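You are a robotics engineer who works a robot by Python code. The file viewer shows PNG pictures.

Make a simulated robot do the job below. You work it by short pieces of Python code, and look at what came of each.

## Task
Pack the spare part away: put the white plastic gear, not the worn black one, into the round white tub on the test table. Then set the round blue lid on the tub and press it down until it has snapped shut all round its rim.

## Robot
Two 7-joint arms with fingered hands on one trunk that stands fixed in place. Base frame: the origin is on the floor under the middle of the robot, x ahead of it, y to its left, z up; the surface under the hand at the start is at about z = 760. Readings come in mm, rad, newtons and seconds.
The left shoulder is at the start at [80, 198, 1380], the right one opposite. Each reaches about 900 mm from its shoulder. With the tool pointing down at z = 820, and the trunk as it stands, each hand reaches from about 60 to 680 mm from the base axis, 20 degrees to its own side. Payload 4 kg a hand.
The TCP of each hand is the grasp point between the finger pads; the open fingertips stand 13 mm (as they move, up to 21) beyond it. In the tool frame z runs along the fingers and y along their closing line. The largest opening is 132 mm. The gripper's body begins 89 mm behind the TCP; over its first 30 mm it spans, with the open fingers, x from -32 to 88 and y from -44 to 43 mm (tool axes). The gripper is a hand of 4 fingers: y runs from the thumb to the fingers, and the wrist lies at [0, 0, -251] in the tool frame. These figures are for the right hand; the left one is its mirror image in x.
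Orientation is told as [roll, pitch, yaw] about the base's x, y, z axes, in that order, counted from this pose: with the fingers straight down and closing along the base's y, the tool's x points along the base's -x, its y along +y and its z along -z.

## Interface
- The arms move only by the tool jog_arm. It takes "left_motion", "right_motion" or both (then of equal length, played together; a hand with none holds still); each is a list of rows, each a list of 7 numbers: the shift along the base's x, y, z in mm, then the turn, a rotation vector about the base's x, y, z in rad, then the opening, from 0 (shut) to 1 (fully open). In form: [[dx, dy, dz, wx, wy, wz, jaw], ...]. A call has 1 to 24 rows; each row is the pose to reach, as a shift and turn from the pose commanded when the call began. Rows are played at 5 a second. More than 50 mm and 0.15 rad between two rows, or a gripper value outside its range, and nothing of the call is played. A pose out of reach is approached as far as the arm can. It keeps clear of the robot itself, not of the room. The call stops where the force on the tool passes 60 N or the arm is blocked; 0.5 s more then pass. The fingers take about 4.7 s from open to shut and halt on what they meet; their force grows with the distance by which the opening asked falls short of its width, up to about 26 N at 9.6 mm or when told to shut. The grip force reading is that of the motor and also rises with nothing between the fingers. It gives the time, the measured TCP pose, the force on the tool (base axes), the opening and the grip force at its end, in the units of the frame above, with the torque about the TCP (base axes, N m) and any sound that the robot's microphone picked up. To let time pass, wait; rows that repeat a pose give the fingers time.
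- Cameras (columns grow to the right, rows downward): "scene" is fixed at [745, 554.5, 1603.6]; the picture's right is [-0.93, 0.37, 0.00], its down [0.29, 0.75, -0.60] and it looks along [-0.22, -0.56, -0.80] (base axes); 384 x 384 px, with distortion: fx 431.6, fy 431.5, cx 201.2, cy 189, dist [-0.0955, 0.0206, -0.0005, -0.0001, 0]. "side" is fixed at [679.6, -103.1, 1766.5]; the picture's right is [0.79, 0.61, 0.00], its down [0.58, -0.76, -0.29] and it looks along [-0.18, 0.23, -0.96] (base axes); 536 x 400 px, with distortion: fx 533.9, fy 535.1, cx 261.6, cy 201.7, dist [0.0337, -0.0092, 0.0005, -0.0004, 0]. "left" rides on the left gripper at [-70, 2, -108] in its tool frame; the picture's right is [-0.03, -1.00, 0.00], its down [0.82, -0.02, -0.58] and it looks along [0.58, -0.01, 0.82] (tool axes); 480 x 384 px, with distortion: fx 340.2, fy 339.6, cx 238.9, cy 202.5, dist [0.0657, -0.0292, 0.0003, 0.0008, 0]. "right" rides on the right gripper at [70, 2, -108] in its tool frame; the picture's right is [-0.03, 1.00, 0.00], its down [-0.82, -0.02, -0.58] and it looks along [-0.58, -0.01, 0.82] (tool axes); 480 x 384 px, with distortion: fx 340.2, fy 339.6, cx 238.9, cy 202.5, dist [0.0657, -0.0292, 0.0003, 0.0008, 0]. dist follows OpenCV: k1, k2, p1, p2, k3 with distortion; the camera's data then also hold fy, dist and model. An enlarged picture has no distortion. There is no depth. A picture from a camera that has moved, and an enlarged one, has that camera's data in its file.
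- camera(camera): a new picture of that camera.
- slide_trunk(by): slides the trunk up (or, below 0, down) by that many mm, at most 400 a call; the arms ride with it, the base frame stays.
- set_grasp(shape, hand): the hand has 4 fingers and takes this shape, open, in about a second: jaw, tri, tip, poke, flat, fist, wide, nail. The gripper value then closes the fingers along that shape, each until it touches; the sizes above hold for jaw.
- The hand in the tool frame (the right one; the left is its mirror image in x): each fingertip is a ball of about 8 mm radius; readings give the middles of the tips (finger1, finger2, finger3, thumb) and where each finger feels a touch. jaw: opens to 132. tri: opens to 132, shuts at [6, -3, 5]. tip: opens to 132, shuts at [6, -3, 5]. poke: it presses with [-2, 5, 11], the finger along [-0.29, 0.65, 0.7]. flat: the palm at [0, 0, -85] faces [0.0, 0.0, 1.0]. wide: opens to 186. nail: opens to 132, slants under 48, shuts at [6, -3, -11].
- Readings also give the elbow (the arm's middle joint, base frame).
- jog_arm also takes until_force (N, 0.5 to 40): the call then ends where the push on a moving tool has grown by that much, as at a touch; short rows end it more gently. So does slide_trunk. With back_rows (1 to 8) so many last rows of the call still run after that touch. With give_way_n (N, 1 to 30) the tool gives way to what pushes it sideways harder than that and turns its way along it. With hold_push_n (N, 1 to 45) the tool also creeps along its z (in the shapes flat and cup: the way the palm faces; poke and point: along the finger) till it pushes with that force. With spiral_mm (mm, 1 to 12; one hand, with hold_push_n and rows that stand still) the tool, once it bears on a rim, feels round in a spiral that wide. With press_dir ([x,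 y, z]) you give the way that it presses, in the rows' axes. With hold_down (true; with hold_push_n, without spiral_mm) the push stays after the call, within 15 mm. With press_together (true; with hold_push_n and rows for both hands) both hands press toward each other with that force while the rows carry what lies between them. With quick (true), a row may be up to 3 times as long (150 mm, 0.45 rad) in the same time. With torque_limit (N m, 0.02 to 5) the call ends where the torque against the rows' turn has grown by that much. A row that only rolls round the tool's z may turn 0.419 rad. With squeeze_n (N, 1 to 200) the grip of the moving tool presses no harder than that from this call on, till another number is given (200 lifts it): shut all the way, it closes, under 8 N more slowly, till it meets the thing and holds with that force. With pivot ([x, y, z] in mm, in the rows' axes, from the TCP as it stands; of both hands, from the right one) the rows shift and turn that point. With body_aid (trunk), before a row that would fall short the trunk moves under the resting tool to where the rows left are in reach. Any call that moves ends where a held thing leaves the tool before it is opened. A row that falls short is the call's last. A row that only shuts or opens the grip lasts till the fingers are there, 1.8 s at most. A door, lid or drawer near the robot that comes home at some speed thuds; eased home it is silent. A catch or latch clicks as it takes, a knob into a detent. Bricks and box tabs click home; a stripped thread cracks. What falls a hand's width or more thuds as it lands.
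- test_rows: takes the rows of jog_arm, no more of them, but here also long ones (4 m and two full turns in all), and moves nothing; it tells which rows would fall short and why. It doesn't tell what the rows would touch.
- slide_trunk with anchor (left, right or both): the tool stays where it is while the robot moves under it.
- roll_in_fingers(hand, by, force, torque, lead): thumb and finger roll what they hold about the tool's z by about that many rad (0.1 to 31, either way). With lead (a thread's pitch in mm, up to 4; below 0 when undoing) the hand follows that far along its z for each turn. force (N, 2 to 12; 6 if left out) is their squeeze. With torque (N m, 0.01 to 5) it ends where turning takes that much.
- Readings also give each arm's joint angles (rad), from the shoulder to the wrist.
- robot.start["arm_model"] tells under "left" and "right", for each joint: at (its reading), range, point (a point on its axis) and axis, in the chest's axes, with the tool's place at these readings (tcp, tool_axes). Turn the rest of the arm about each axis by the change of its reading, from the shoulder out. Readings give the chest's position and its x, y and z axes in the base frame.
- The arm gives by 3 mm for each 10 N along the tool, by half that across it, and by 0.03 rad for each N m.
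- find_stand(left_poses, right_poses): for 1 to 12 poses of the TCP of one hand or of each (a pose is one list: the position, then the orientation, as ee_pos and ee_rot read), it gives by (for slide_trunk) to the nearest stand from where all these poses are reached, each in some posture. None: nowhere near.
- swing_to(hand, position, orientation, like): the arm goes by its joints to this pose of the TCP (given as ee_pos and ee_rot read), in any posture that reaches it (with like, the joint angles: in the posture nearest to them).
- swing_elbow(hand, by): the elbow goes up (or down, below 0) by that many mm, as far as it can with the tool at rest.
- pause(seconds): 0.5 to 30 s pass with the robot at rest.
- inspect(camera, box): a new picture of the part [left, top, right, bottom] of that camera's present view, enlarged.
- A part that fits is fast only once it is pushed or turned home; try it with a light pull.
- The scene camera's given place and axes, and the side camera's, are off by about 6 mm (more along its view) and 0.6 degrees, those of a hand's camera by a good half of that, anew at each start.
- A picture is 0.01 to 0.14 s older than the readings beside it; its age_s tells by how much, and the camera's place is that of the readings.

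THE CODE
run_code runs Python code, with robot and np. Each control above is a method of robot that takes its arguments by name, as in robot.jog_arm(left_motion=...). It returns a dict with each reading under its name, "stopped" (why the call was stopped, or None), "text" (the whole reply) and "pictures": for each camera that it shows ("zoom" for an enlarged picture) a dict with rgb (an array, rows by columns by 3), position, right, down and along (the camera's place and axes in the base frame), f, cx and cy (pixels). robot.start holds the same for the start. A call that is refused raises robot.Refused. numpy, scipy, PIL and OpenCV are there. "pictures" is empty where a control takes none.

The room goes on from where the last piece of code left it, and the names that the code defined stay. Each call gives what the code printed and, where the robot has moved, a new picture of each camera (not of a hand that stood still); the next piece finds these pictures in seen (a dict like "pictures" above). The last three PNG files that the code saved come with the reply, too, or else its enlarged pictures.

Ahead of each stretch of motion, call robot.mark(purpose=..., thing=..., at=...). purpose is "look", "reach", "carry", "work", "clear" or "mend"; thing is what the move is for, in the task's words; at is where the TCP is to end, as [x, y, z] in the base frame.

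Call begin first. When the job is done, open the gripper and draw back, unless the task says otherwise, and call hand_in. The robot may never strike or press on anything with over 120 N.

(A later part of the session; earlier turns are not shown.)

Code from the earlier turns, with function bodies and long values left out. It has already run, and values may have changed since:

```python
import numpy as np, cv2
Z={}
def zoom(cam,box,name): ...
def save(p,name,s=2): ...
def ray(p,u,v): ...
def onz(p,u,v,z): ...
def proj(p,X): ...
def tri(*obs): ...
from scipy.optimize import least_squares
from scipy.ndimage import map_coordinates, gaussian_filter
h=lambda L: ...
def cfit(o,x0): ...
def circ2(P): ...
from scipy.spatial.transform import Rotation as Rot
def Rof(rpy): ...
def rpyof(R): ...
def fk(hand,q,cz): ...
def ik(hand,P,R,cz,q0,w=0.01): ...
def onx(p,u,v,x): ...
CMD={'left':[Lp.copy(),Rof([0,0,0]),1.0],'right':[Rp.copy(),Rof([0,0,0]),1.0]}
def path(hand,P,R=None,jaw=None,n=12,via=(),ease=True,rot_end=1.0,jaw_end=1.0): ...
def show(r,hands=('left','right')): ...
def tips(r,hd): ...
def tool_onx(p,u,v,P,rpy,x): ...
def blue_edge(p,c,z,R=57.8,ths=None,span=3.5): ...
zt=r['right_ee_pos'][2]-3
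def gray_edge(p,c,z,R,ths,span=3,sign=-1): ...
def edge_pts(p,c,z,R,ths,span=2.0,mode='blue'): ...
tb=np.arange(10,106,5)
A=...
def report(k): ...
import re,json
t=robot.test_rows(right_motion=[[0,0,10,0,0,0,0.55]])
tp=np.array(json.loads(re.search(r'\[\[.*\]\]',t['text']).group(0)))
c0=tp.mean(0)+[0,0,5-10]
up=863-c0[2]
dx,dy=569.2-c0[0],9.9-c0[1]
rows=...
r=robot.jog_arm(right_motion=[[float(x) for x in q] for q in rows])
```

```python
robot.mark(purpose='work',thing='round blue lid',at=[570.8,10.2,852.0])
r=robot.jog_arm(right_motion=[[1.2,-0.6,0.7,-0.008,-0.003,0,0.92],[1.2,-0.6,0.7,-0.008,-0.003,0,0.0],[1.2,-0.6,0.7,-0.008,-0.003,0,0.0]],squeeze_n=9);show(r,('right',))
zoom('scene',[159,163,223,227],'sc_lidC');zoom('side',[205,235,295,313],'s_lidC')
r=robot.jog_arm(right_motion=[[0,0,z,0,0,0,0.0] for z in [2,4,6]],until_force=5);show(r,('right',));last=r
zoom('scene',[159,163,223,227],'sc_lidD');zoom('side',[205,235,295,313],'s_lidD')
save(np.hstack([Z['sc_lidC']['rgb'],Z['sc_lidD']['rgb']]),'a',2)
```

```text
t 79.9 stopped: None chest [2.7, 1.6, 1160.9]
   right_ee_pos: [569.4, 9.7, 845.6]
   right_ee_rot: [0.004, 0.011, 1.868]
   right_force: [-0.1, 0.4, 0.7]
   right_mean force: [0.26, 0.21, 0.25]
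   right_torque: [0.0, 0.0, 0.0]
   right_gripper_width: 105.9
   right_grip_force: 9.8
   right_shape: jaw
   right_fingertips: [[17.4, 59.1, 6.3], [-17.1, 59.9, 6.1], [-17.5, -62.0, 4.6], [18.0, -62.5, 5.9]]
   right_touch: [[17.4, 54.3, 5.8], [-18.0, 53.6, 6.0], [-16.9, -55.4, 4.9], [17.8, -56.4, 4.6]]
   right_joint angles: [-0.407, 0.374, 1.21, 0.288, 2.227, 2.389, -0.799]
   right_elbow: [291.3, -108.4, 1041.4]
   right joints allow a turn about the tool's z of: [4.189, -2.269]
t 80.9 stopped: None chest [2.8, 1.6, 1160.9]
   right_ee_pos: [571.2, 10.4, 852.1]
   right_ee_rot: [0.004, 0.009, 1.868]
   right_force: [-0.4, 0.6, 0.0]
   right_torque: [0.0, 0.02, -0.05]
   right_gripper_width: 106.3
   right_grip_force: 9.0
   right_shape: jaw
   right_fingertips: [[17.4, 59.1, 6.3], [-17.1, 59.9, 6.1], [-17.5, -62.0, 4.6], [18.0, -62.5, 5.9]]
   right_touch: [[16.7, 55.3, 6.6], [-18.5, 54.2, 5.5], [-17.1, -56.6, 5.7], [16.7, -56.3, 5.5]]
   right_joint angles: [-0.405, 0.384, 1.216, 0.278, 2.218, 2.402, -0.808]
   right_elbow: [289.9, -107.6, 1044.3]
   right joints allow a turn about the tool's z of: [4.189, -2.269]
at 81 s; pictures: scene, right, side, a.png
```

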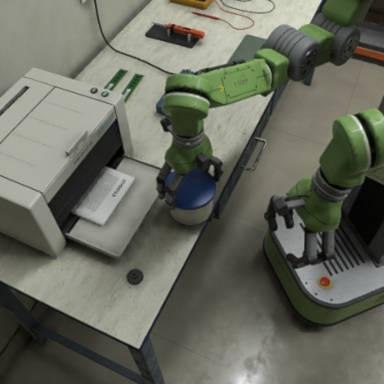

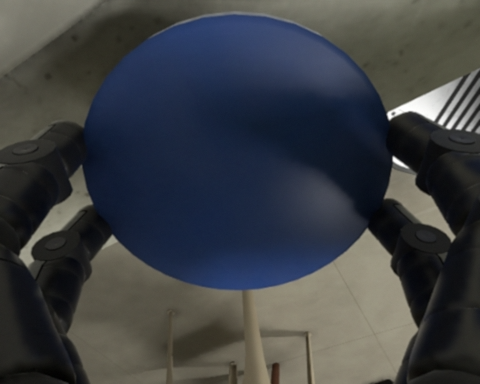

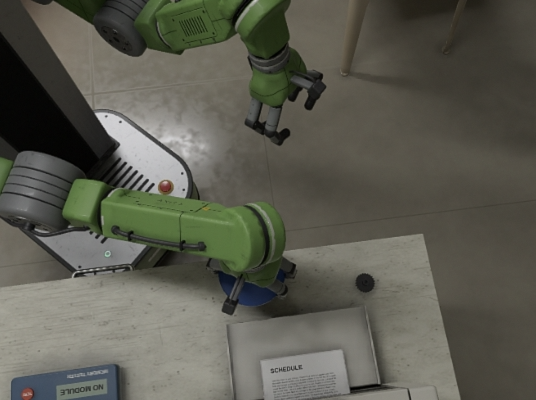

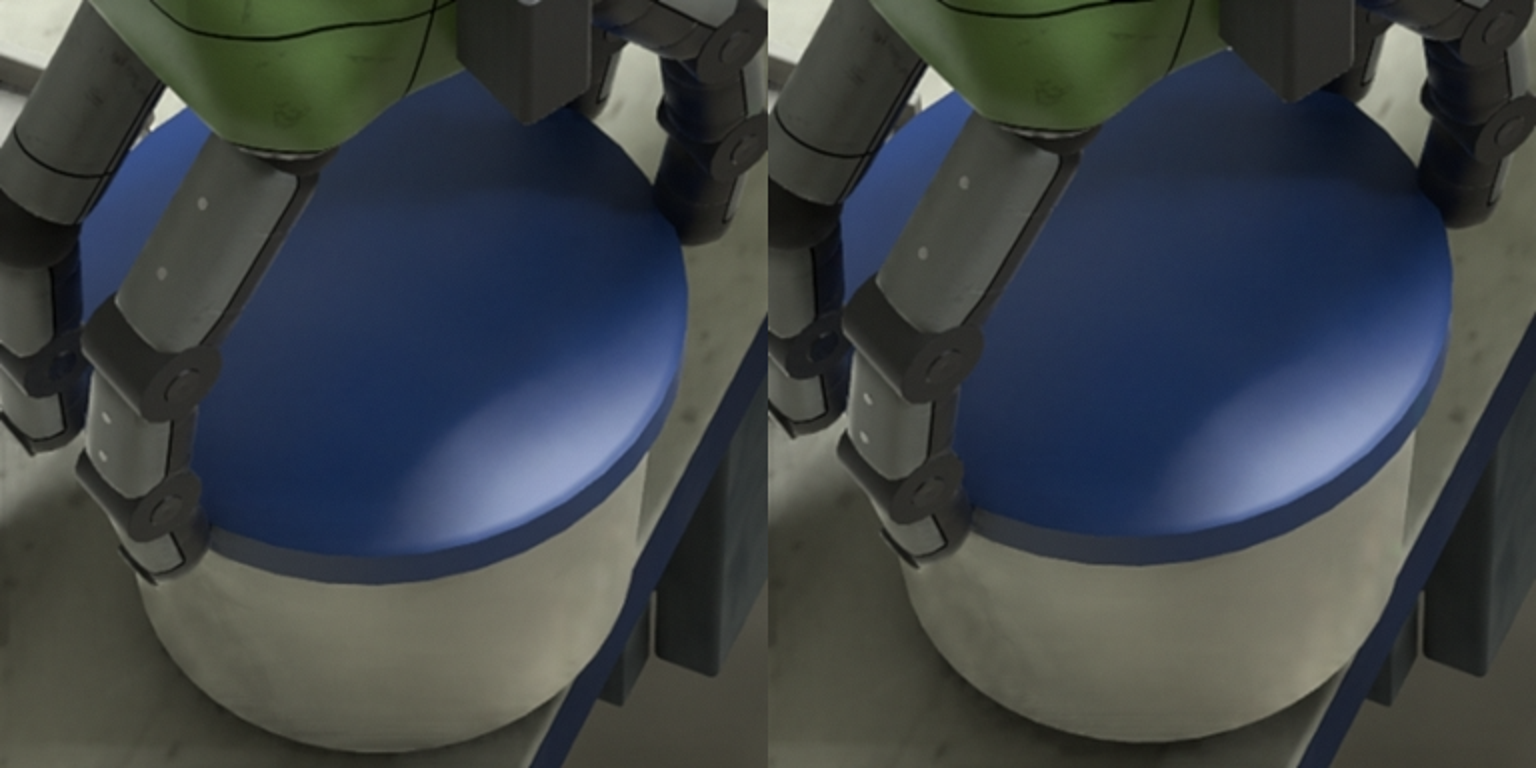

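```python
for k,dz in [('B',0),('C',0),('D',6.5)]:
    p=Z['sc_lid'+k]
    t2=np.arange(15,106,5);A2=np.c_[np.cos(np.radians(t2)),np.sin(np.radians(t2))]
    e=edge_pts(p,[558,11],760+dz,49.2,t2,3.5)[:,2]-49.2
    t3=np.arange(45,131,5);A3=np.c_[np.cos(np.radians(t3)),np.sin(np.radians(t3))]
    e3=edge_pts(p,[558,11],832.8+dz,57.8,t3,2.4)[:,2]-57.8
    print(k,'base',np.linalg.lstsq(A2,e,rcond=None)[0]+[558,11],'lid',np.linalg.lstsq(A3,e3,rcond=None)[0]+[558,11],'side',blue_edge(Z['s_lid'+k],[572.5,7.5],841.8+dz))
    print(e,e3)
def gam(a,g=0.6): return (255*(np.asarray(a)/255.)**g).astype(np.uint8)
save(gam(zoom('scene',[160,188,222,232],'x2')['rgb'],0.8),'a',3)
save(gam(np.hstack([Z['s_lidC']['rgb'],Z['s_lidD']['rgb']])),'b',1.6)
save(gam(zoom('right',[120,0,360,100],'x3')['rgb']),'c',2)
```

```text
B base [556.82  11.61] lid [558.32  11.37] side (array([571.9 ,   7.46,  57.85]), 45, np.float64(0.07))
[-1.23 -1.23 -1.4  -1.4  -1.31 -1.4  -1.31 -1.31 -1.31  2.8   2.36  2.27  2.54  3.24 -1.05 -0.88 -0.88 -0.7  -0.52] [ 0.36  0.24  0.3   0.3   0.36  0.42  0.3   0.54  0.48  0.6   0.48  0.54  0.6   0.54  0.66  0.6   0.72 -2.28]
C base [557.09  11.64] lid [558.75  11.29] side (array([572.4 ,   7.45,  57.78]), 42, np.float64(0.09))
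[-0.96 -0.96 -1.05 -1.05 -0.96 -1.14 -1.14 -1.05 -1.14  2.8   2.27  2.27  2.54  3.24 -0.96 -0.79 -0.7  -0.61 -0.52] [ 0.6   0.54  0.48  0.54  0.42  0.6   0.3   0.48  0.42  0.42  0.36  0.3   0.42  0.3   0.42  0.3   0.36 -2.4 ]
D base [558.26  11.65] lid [559.08  11.43] side (array([573.38,   7.26,  57.74]), 41, np.float64(0.09))
[0.44 0.52 0.52 0.61 0.61 0.61 0.61 0.61 0.61 0.7  0.7  0.61 0.7  0.79 0.52 0.61 0.7  0.61 0.7 ] [ 1.26  1.2   1.02  1.02  0.72  0.78  0.6   0.54  0.42  0.24  0.24  0.06  0.18  0.    0.   -0.18 -0.12 -0.12]
at 81 s; pictures: a.png, b.png, c.png
```

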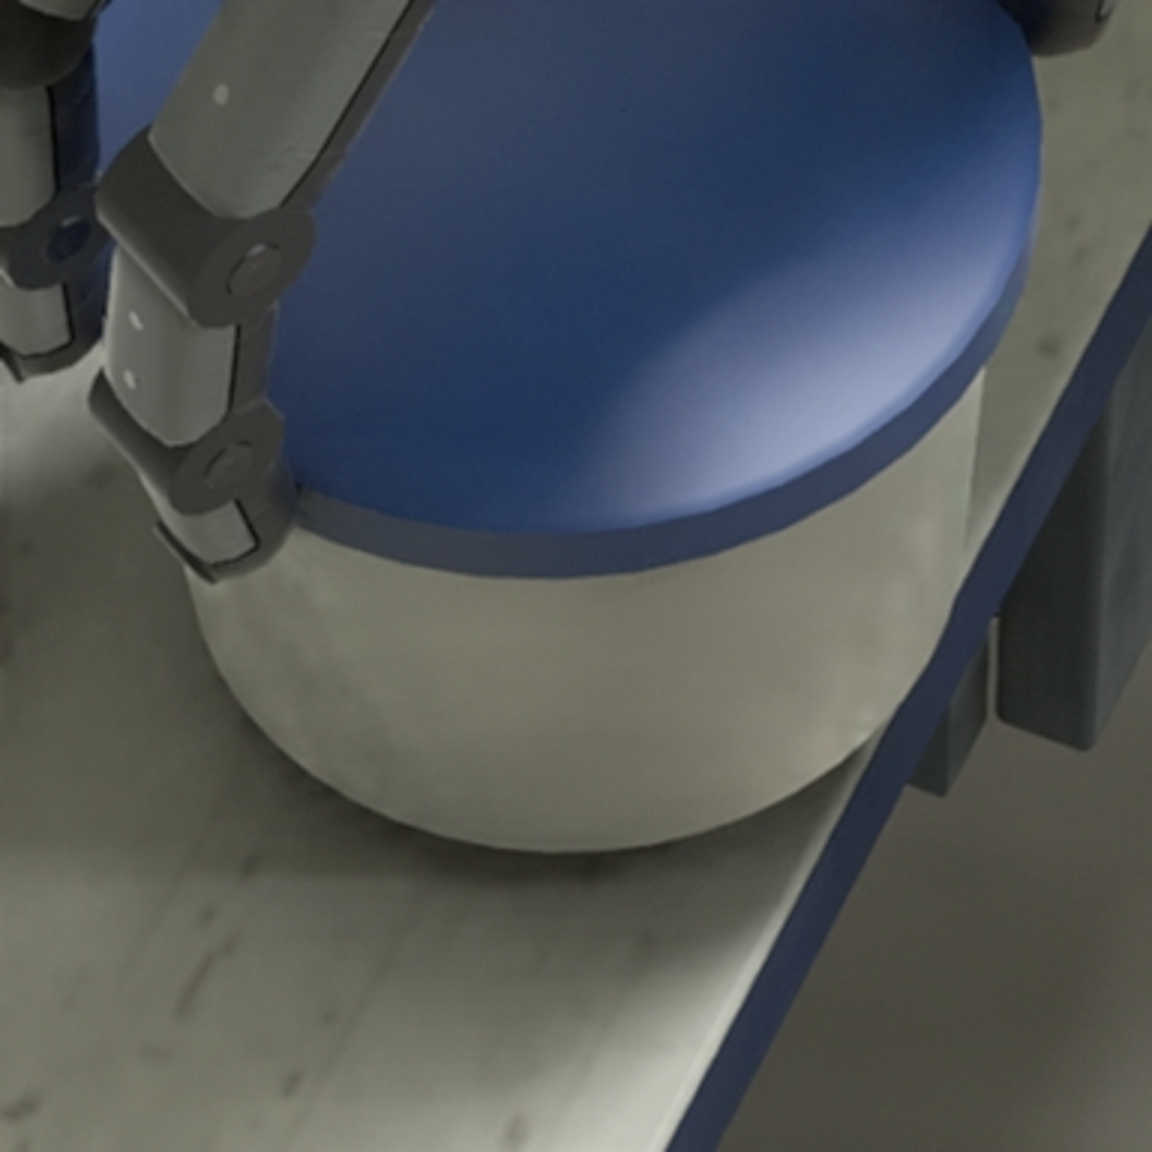

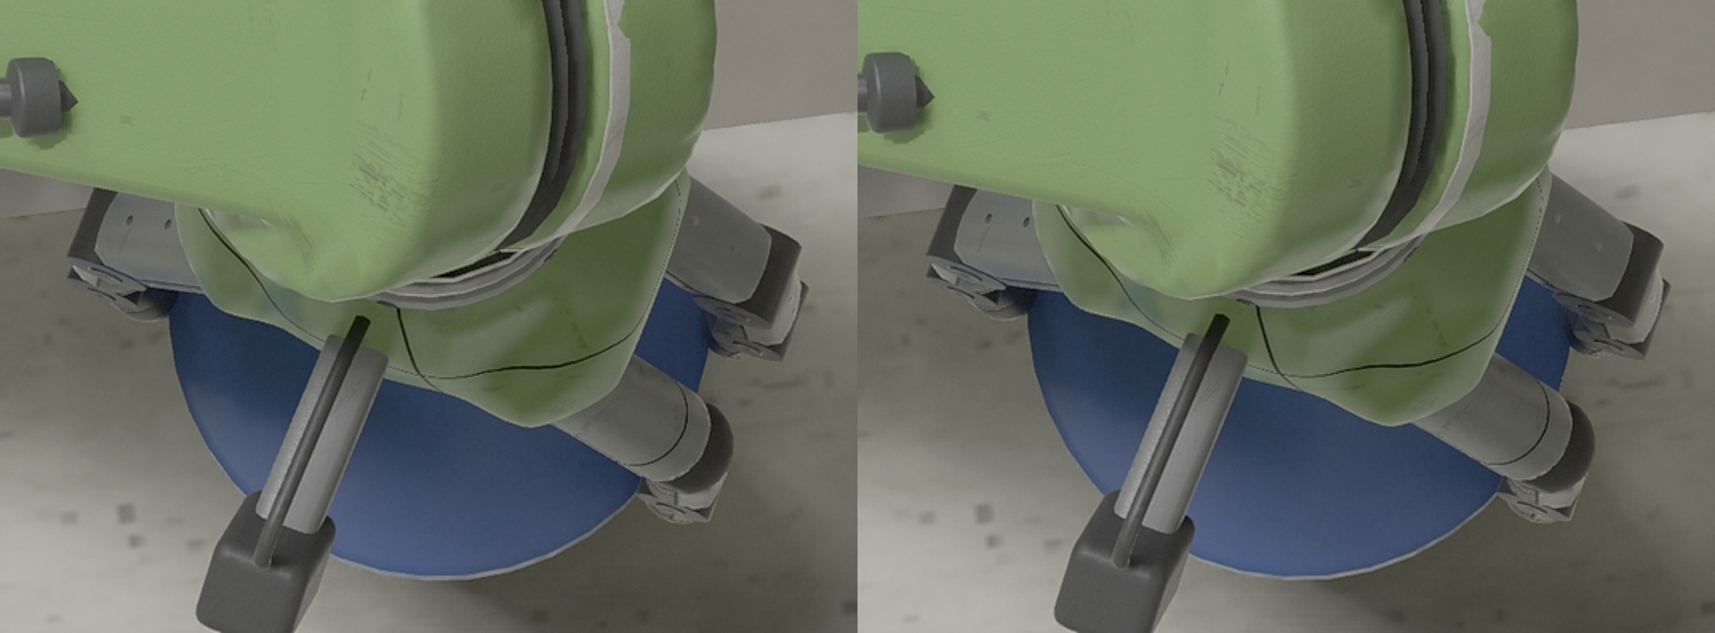

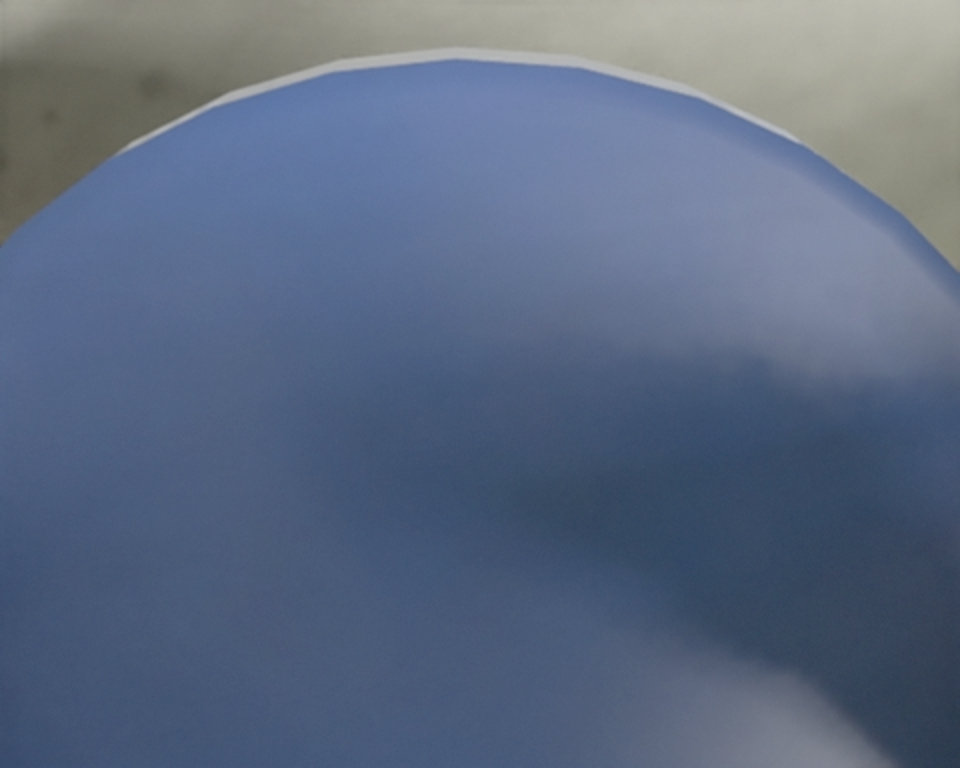

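```python
zoom('right',[0,0,480,384],'r_lidD')
def top_edge_uv(p,c,z,ths,R=57.8,span=4):
    im=np.asarray(p['rgb']).astype(float);b=gaussian_filter(im[...,0]-0.35*im[...,2],0.6);out=[]
    for t in np.radians(ths):
        rr=np.linspace(R-span,R+span,161);X=np.c_[c[0]+rr*np.cos(t),c[1]+rr*np.sin(t),np.full(161,z)]
        uv=proj(p,X);v=map_coordinates(b,[uv[:,1],uv[:,0]],order=3);g=np.gradient(v)
        pk=[i for i in range(1,160) if g[i]>=g[i-1] and g[i]>=g[i+1] and g[i]>0.45*g.max()]
        if pk: out.append(uv[pk[0]])
    return np.array(out)
def posefit(p,uv,x0,R=57.8):
    D=np.array([ray(p,u,v)[1] for u,v in uv]);o=np.array(p['position'])
    def res(x):
        n=np.array([x[3],x[4],1.]);X=o+D*(((x[:3]-o)@n)/(D@n))[:,None];return np.linalg.norm(X-x[:3],axis=1)-R
    s=least_squares(res,np.r_[x0,0,0],loss='soft_l1',f_scale=0.15);return s.x,np.median(abs(s.fun))
np.set_printoptions(precision=4)
rel=np.r_[np.arange(-48,49,2),np.arange(122,239,2)]
for k,c,z,yaw in [('r_lid3',[502.8,-134.1],769,17),('r_lid4',[501.5,-134.5],769,17),('r_lid5',[568,9],860,17),('r_lid7',[568.5,9],843.6,17),('r_lid8',[569.5,9.5],842,17),('r_lid9',[569,10],842,107),('r_lidA',[570,11],842,107),('r_lidB',[570.5,11],842,107),('r_lidD',[571.5,11.5],848.5,107)]:
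    uv=top_edge_uv(Z[k],c,z,rel+yaw);print(k,posefit(Z[k],uv,[*c,z]),Z[k]['along'],Z[k]['right'][2])
# shift pictures so the lid coincides, then compare the tub
a=Z['sc_lidC']['rgb'].astype(np.float32);b=Z['sc_lidD']['rgb'].astype(np.float32)
mask=np.zeros(a.shape[:2],np.uint8);cv2.ellipse(mask,(188,160),(165,142),0,0,360,255,-1)
W=np.array([[1,0,-3],[0,1,-10]],np.float32)
cc,W=cv2.findTransformECC(a.mean(2),b.mean(2),W,cv2.MOTION_AFFINE,(3,200,1e-7),mask,3);print(cc,W)
bw=cv2.warpAffine(b,W,a.shape[1::-1],flags=cv2.INTER_CUBIC|cv2.WARP_INVERSE_MAP)
save(np.clip(np.dstack([a.mean(2),bw.mean(2),bw.mean(2)])*1.4,0,255),'a',3)
```

```text
r_lid3 (array([ 502.8946, -134.2987,  769.0261,    0.0011,    0.0011]), np.float64(0.05065279517656052)) [ 0.5532  0.1565 -0.8182] 0.001
r_lid4 (array([ 502.9216, -134.6836,  769.6151,   -0.0022,   -0.0081]), np.float64(0.04716953816592451)) [ 0.5565  0.1573 -0.8159] 0.0015
r_lid5 (array([568.3629,   8.6771, 859.3685,  -0.0118,  -0.0033]), np.float64(0.04645560985313679)) [ 0.5577  0.1526 -0.8159] -0.0041
r_lid7 (array([569.9544,   9.0097, 843.4564,   0.003 ,  -0.0002]), np.float64(0.05407635191643223)) [ 0.5588  0.1596 -0.8138] 0.003
r_lid8 (array([570.2138,   9.6583, 840.6194,   0.0009,   0.0031]), np.float64(0.04758148709042587)) [ 0.5685  0.1662 -0.8057] 0.008
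r_lid9 (array([568.2936,  10.2453, 841.752 ,   0.0001,   0.0032]), np.float64(0.043174231760239934)) [-0.1618  0.5538 -0.8168] 0.0058
r_lidA (array([569.9173,  10.369 , 840.8252,  -0.0023,   0.0049]), np.float64(0.0464355955227056)) [-0.1568  0.5581 -0.8148] 0.0006
r_lidB (array([570.5728,   9.8961, 842.2032,   0.0001,   0.0027]), np.float64(0.05509251924776848)) [-0.162   0.5489 -0.82  ] 0.0102
r_lidD (array([571.4594,  10.2237, 847.682 ,   0.0038,  -0.0183]), np.float64(0.0428307403063819)) [-0.1551  0.5454 -0.8237] 0.003
0.9955204341252153 [[ 1.0038  0.0039 -4.2821]
 [ 0.0006  1.0012 -9.9707]]
at 81 s; pictures: a.png
```

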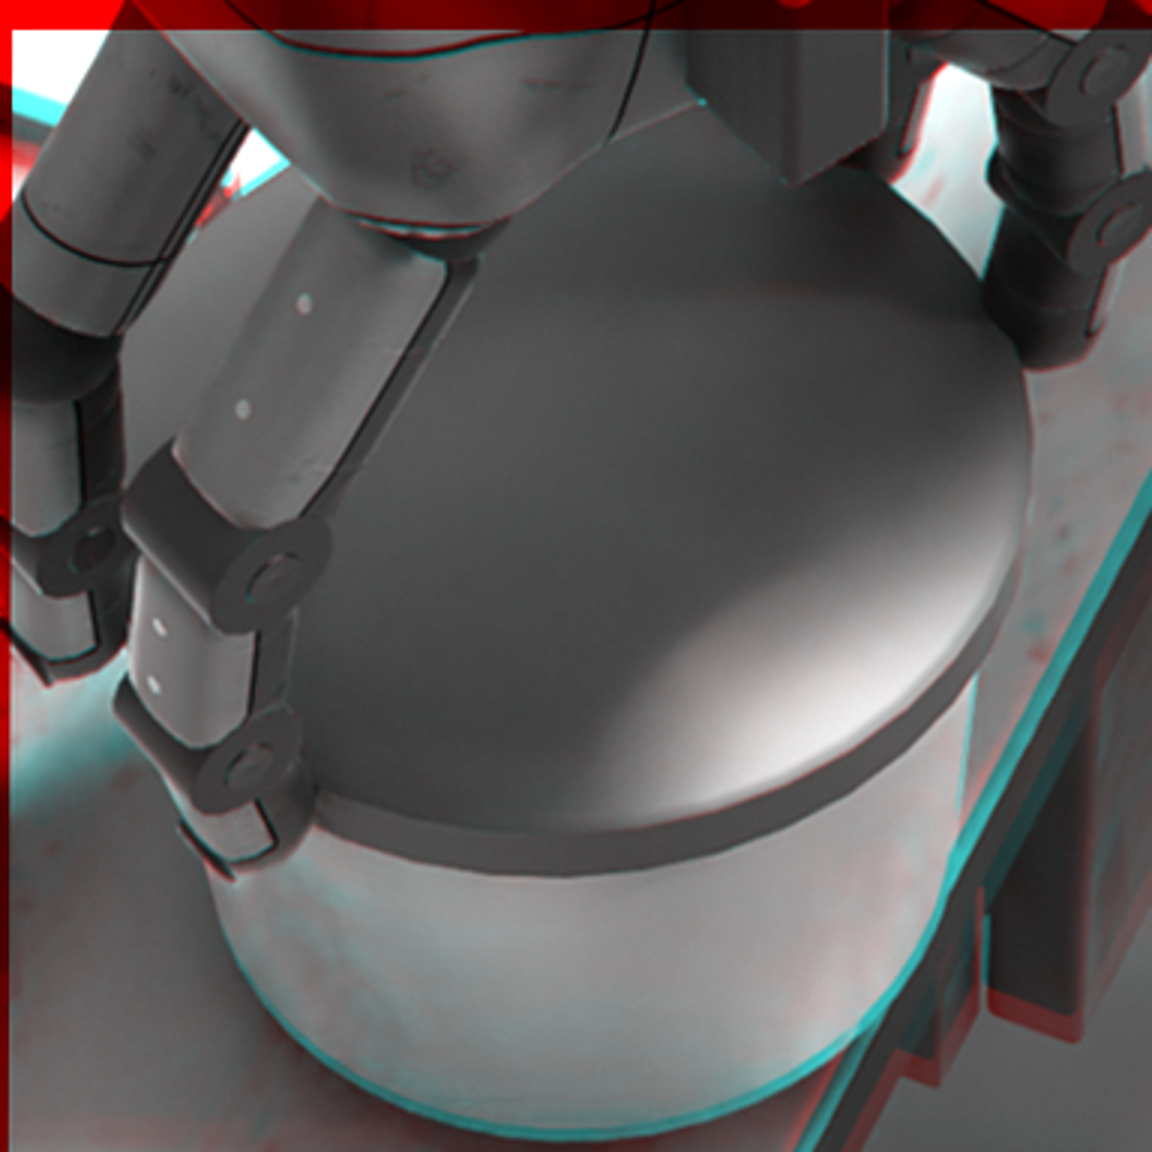

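```python
robot.mark(purpose='carry',thing='round white tub',at=[571.0,9.0,845.5])
r=robot.jog_arm(right_motion=[[-0.2*s,-1.5*s,-z,-0.016*s,-0.003*s,0,0.0] for s,z in [(0.5,2),(0.9,4),(1,5.5),(1,6.5),(1,7.3)]],until_force=5);show(r,('right',));last=r
if r['right_ee_pos'][2]<846.8:
    robot.mark(purpose='clear',thing='round blue lid',at=[450.0,-150.0,950.0])
    CMD['right']=[np.array(r['right_ee_pos']),Rof([0,0,1.87]),0.96]
    rows,new=path('right',np.array([450,-150,950.]),Rof([0,0,1.4]),1.0,n=12,via=[[571,9,935]])
    rows=[[0,0,0,0,0,0,0.96]]+rows
    t=robot.test_rows(right_motion=rows);print(t['text'])
    if 'every row' in t['text']:
        r=robot.jog_arm(right_motion=rows);show(r);last=r
zoom('scene',[159,163,223,227],'sc_lidE');zoom('side',[205,235,295,313],'s_lidE')
save(Z['sc_lidE'],'a',2);save(Z['s_lidE'],'b',2)
```

```text
t 82.2 stopped: None chest [2.6, 1.6, 1161.0]
   right_ee_pos: [570.8, 8.8, 846.4]
   right_ee_rot: [0.005, 0.029, 1.87]
   right_force: [0.6, -0.8, 3.3]
   right_torque: [0.0, 0.01, 0.05]
   right_gripper_width: 106.3
   right_grip_force: 8.8
   right_shape: jaw
   right_fingertips: [[17.4, 59.1, 6.3], [-17.1, 59.9, 6.1], [-17.5, -62.0, 4.6], [18.0, -62.5, 5.9]]
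   right_touch: [[17.4, 54.5, 5.7], [-18.1, 53.8, 5.4], [-16.7, -55.8, 3.9], [17.2, -56.8, 5.4]]
   right_joint angles: [-0.412, 0.38, 1.204, 0.281, 2.21, 2.389, -0.798]
   right_elbow: [289.9, -106.9, 1042.3]
   right joints allow a turn about the tool's z of: [4.189, -2.269]
right hand would fall short: row 9, 10, 11, 12, 13 (row 9: joint 3, 6 at its end (1 is at the shoulder); short by 22.0 mm and 0.035 rad; the last pose is in reach with the trunk moved by 150.0 mm; with body_aid the robot looks for a place from which the rows are in reach)
right fingertips at the last pose, as now bent (base frame): [[388.0, -159.0, 943.0], [393.0, -123.0, 942.0], [513.0, -144.0, 942.0], [507.0, -179.0, 942.0]]
at 82 s; pictures: scene, right, side, a.png, b.png
```

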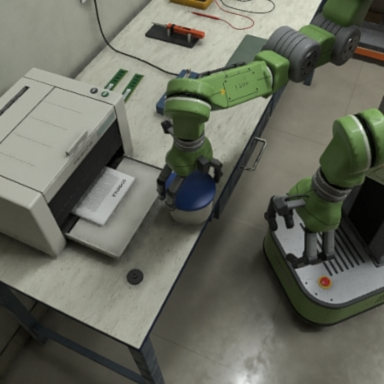

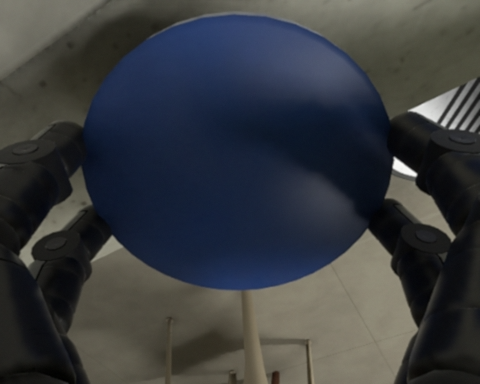

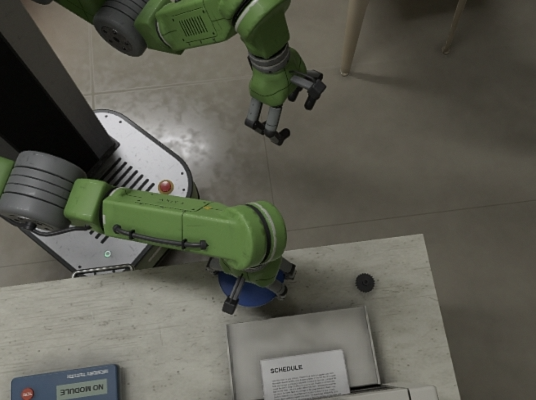

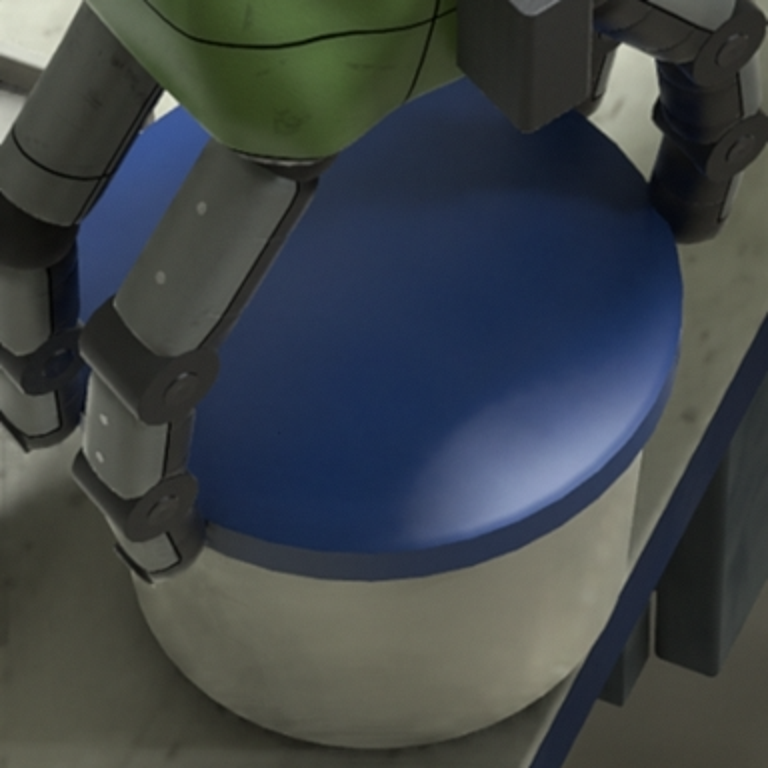

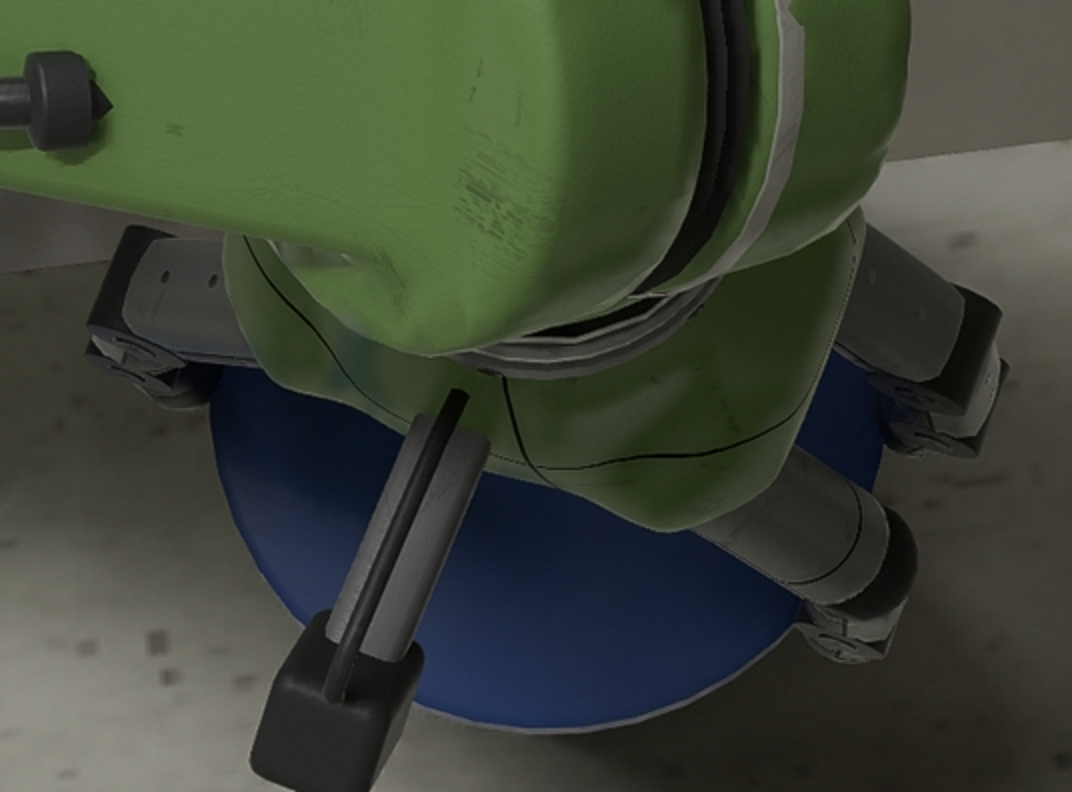

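```python
Rb=Rot.from_rotvec([0,-0.3,0]).as_matrix()@Rof([0,0,1.4])
rows,new=path('right',np.array([470,-160,915.]),Rb,1.0,n=12,via=[[571,9,900],[565,0,925]])
rows=[[0,0,0,0,0,0,0.96]]+rows
print(np.array(rows)[:,:3]+CMD['right'][0])
t=robot.test_rows(right_motion=rows);print(t['text'])
if 'every row' in t['text']:
    robot.mark(purpose='clear',thing='round blue lid',at=[470.0,-160.0,915.0])
    r=robot.jog_arm(right_motion=rows);show(r);last=r
zoom('scene',[159,163,223,227],'sc_lidE');zoom('side',[205,235,295,313],'s_lidE');zoom('right',[100,170,380,384],'r_lidE')
print(blue_edge(Z['s_lidE'],[573,6],842))
save(Z['sc_lidE'],'a',2);save(Z['s_lidE'],'b',2);save(Z['r_lidE'],'c',2)
```

```text
[[ 570.8       8.8     846.4   ]
 [ 570.7863    8.7661  852.995 ]
 [ 570.553     8.3798  862.5417]
 [ 569.689     6.9686  873.6911]
 [ 567.5379    3.4374  885.1312]
 [ 563.276    -3.6042  895.7127]
 [ 556.1     -15.525   904.55  ]
 [ 545.4893  -33.2257  911.0927]
 [ 531.483   -56.6649  915.1643]
 [ 514.8986  -84.484   916.9619]
 [ 497.4199 -113.8539  917.0116]
 [ 481.4936 -140.6481  916.0743]
 [ 470.     -160.      915.    ]]
every row is in reach
right fingertips at the last pose, as now bent (base frame): [[412.0, -169.0, 890.0], [418.0, -133.0, 891.0], [532.0, -154.0, 926.0], [527.0, -189.0, 925.0]]
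t 86.3 stopped: None chest [1.8, -0.0, 1161.1]
   left_ee_pos: [469.2, 250.4, 925.1]
   left_ee_rot: [0.0, -0.303, -0.001]
   left_force: [0.7, 0.2, -0.5]
   left_torque: [0.0, -0.01, 0.02]
   left_gripper_width: 49.1
   left_grip_force: 0.1
   left_shape: nail
   left_fingertips: [[-17.3, 32.0, -10.1], [18.3, 31.8, -10.1], [17.8, -33.2, -10.3], [-18.3, -32.8, -10.6]]
   left_joint angles: [0.169, -0.576, 1.681, 1.243, 1.95, 2.813, -2.957]
   left_elbow: [155.6, 209.1, 978.0]
   right_ee_pos: [467.9, -160.8, 913.2]
   right_ee_rot: [-0.288, -0.027, 1.4]
   right_force: [-0.5, -0.5, -0.2]
   right_torque: [0.05, 0.01, 0.0]
   right_gripper_width: 130.9
   right_grip_force: 0.1
   right_shape: jaw
   right_fingertips: [[17.2, 73.8, 5.6], [-17.5, 73.7, 5.5], [-18.5, -74.0, 5.3], [17.6, -73.9, 4.8]]
   right_joint angles: [-0.134, -0.581, 1.648, 1.26, 1.845, 2.789, -0.96]
   right_elbow: [151.3, -190.8, 969.1]
   right joints allow a turn about the tool's z of: [4.014, -2.094]
(array([572.8082,   6.3777,  57.9537]), 110, np.float64(0.1))
at 86 s; pictures: scene, right, side, a.png, b.png, c.png
```

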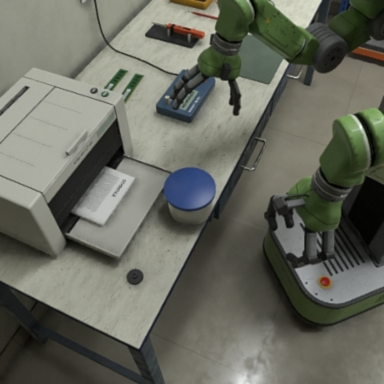

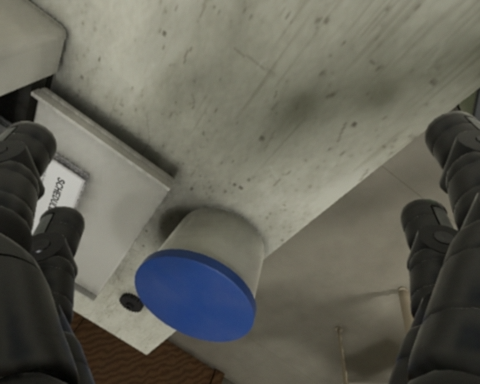

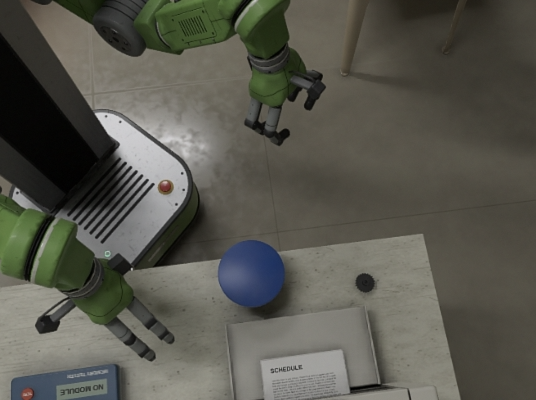

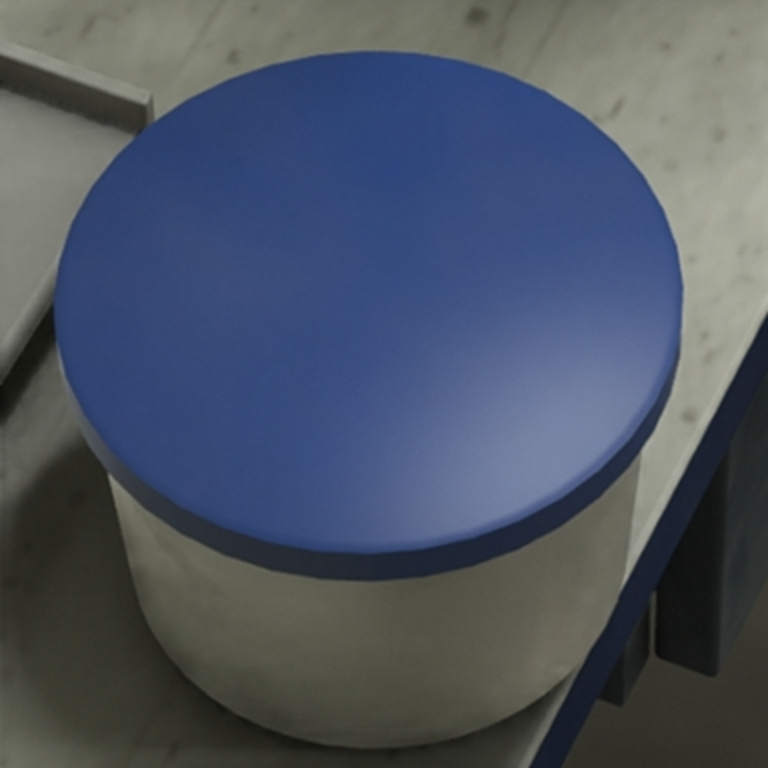

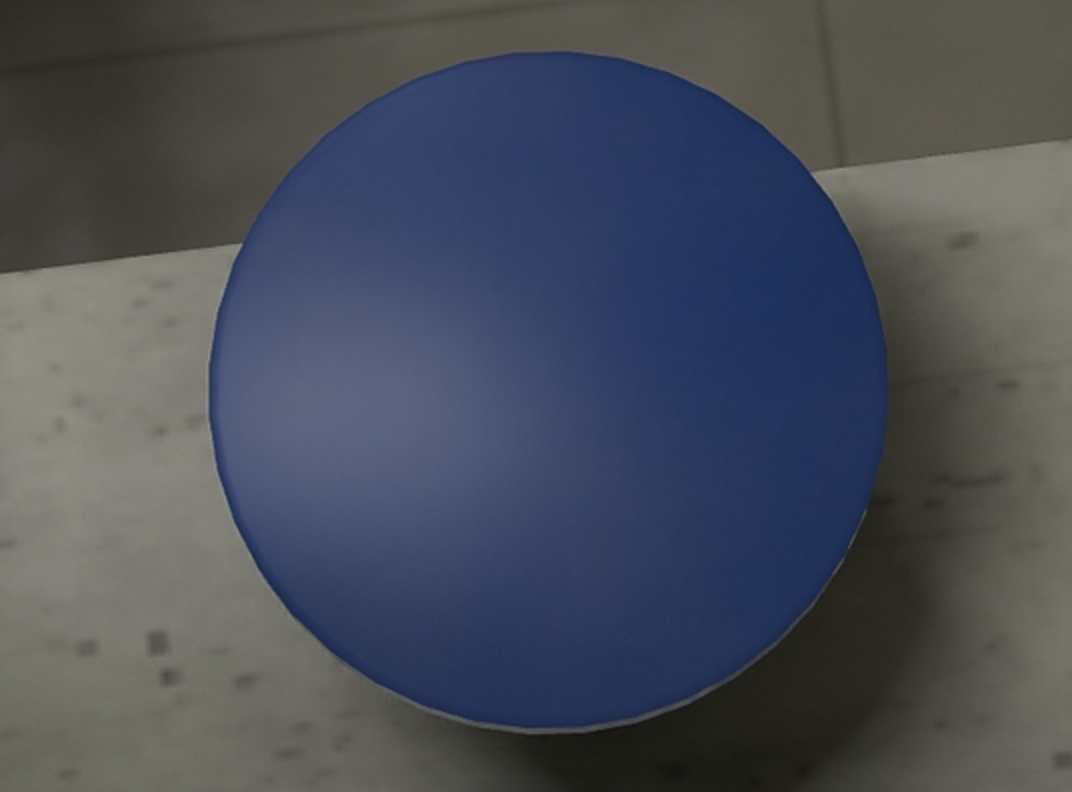

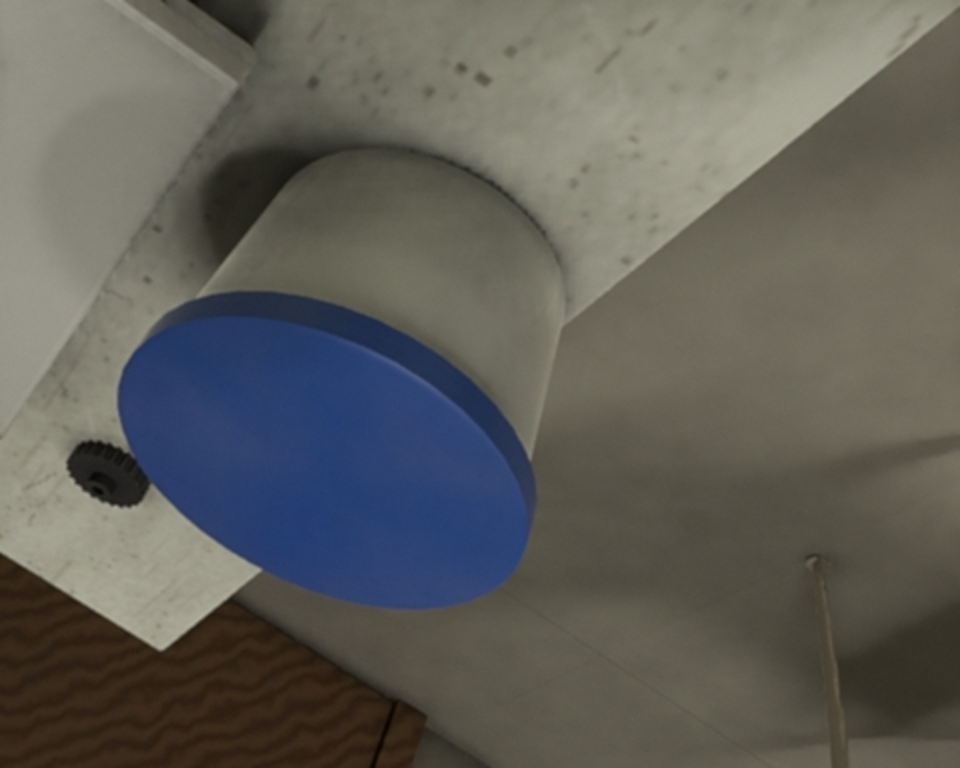

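Request:
hand_in()

```text
Handed in.
```

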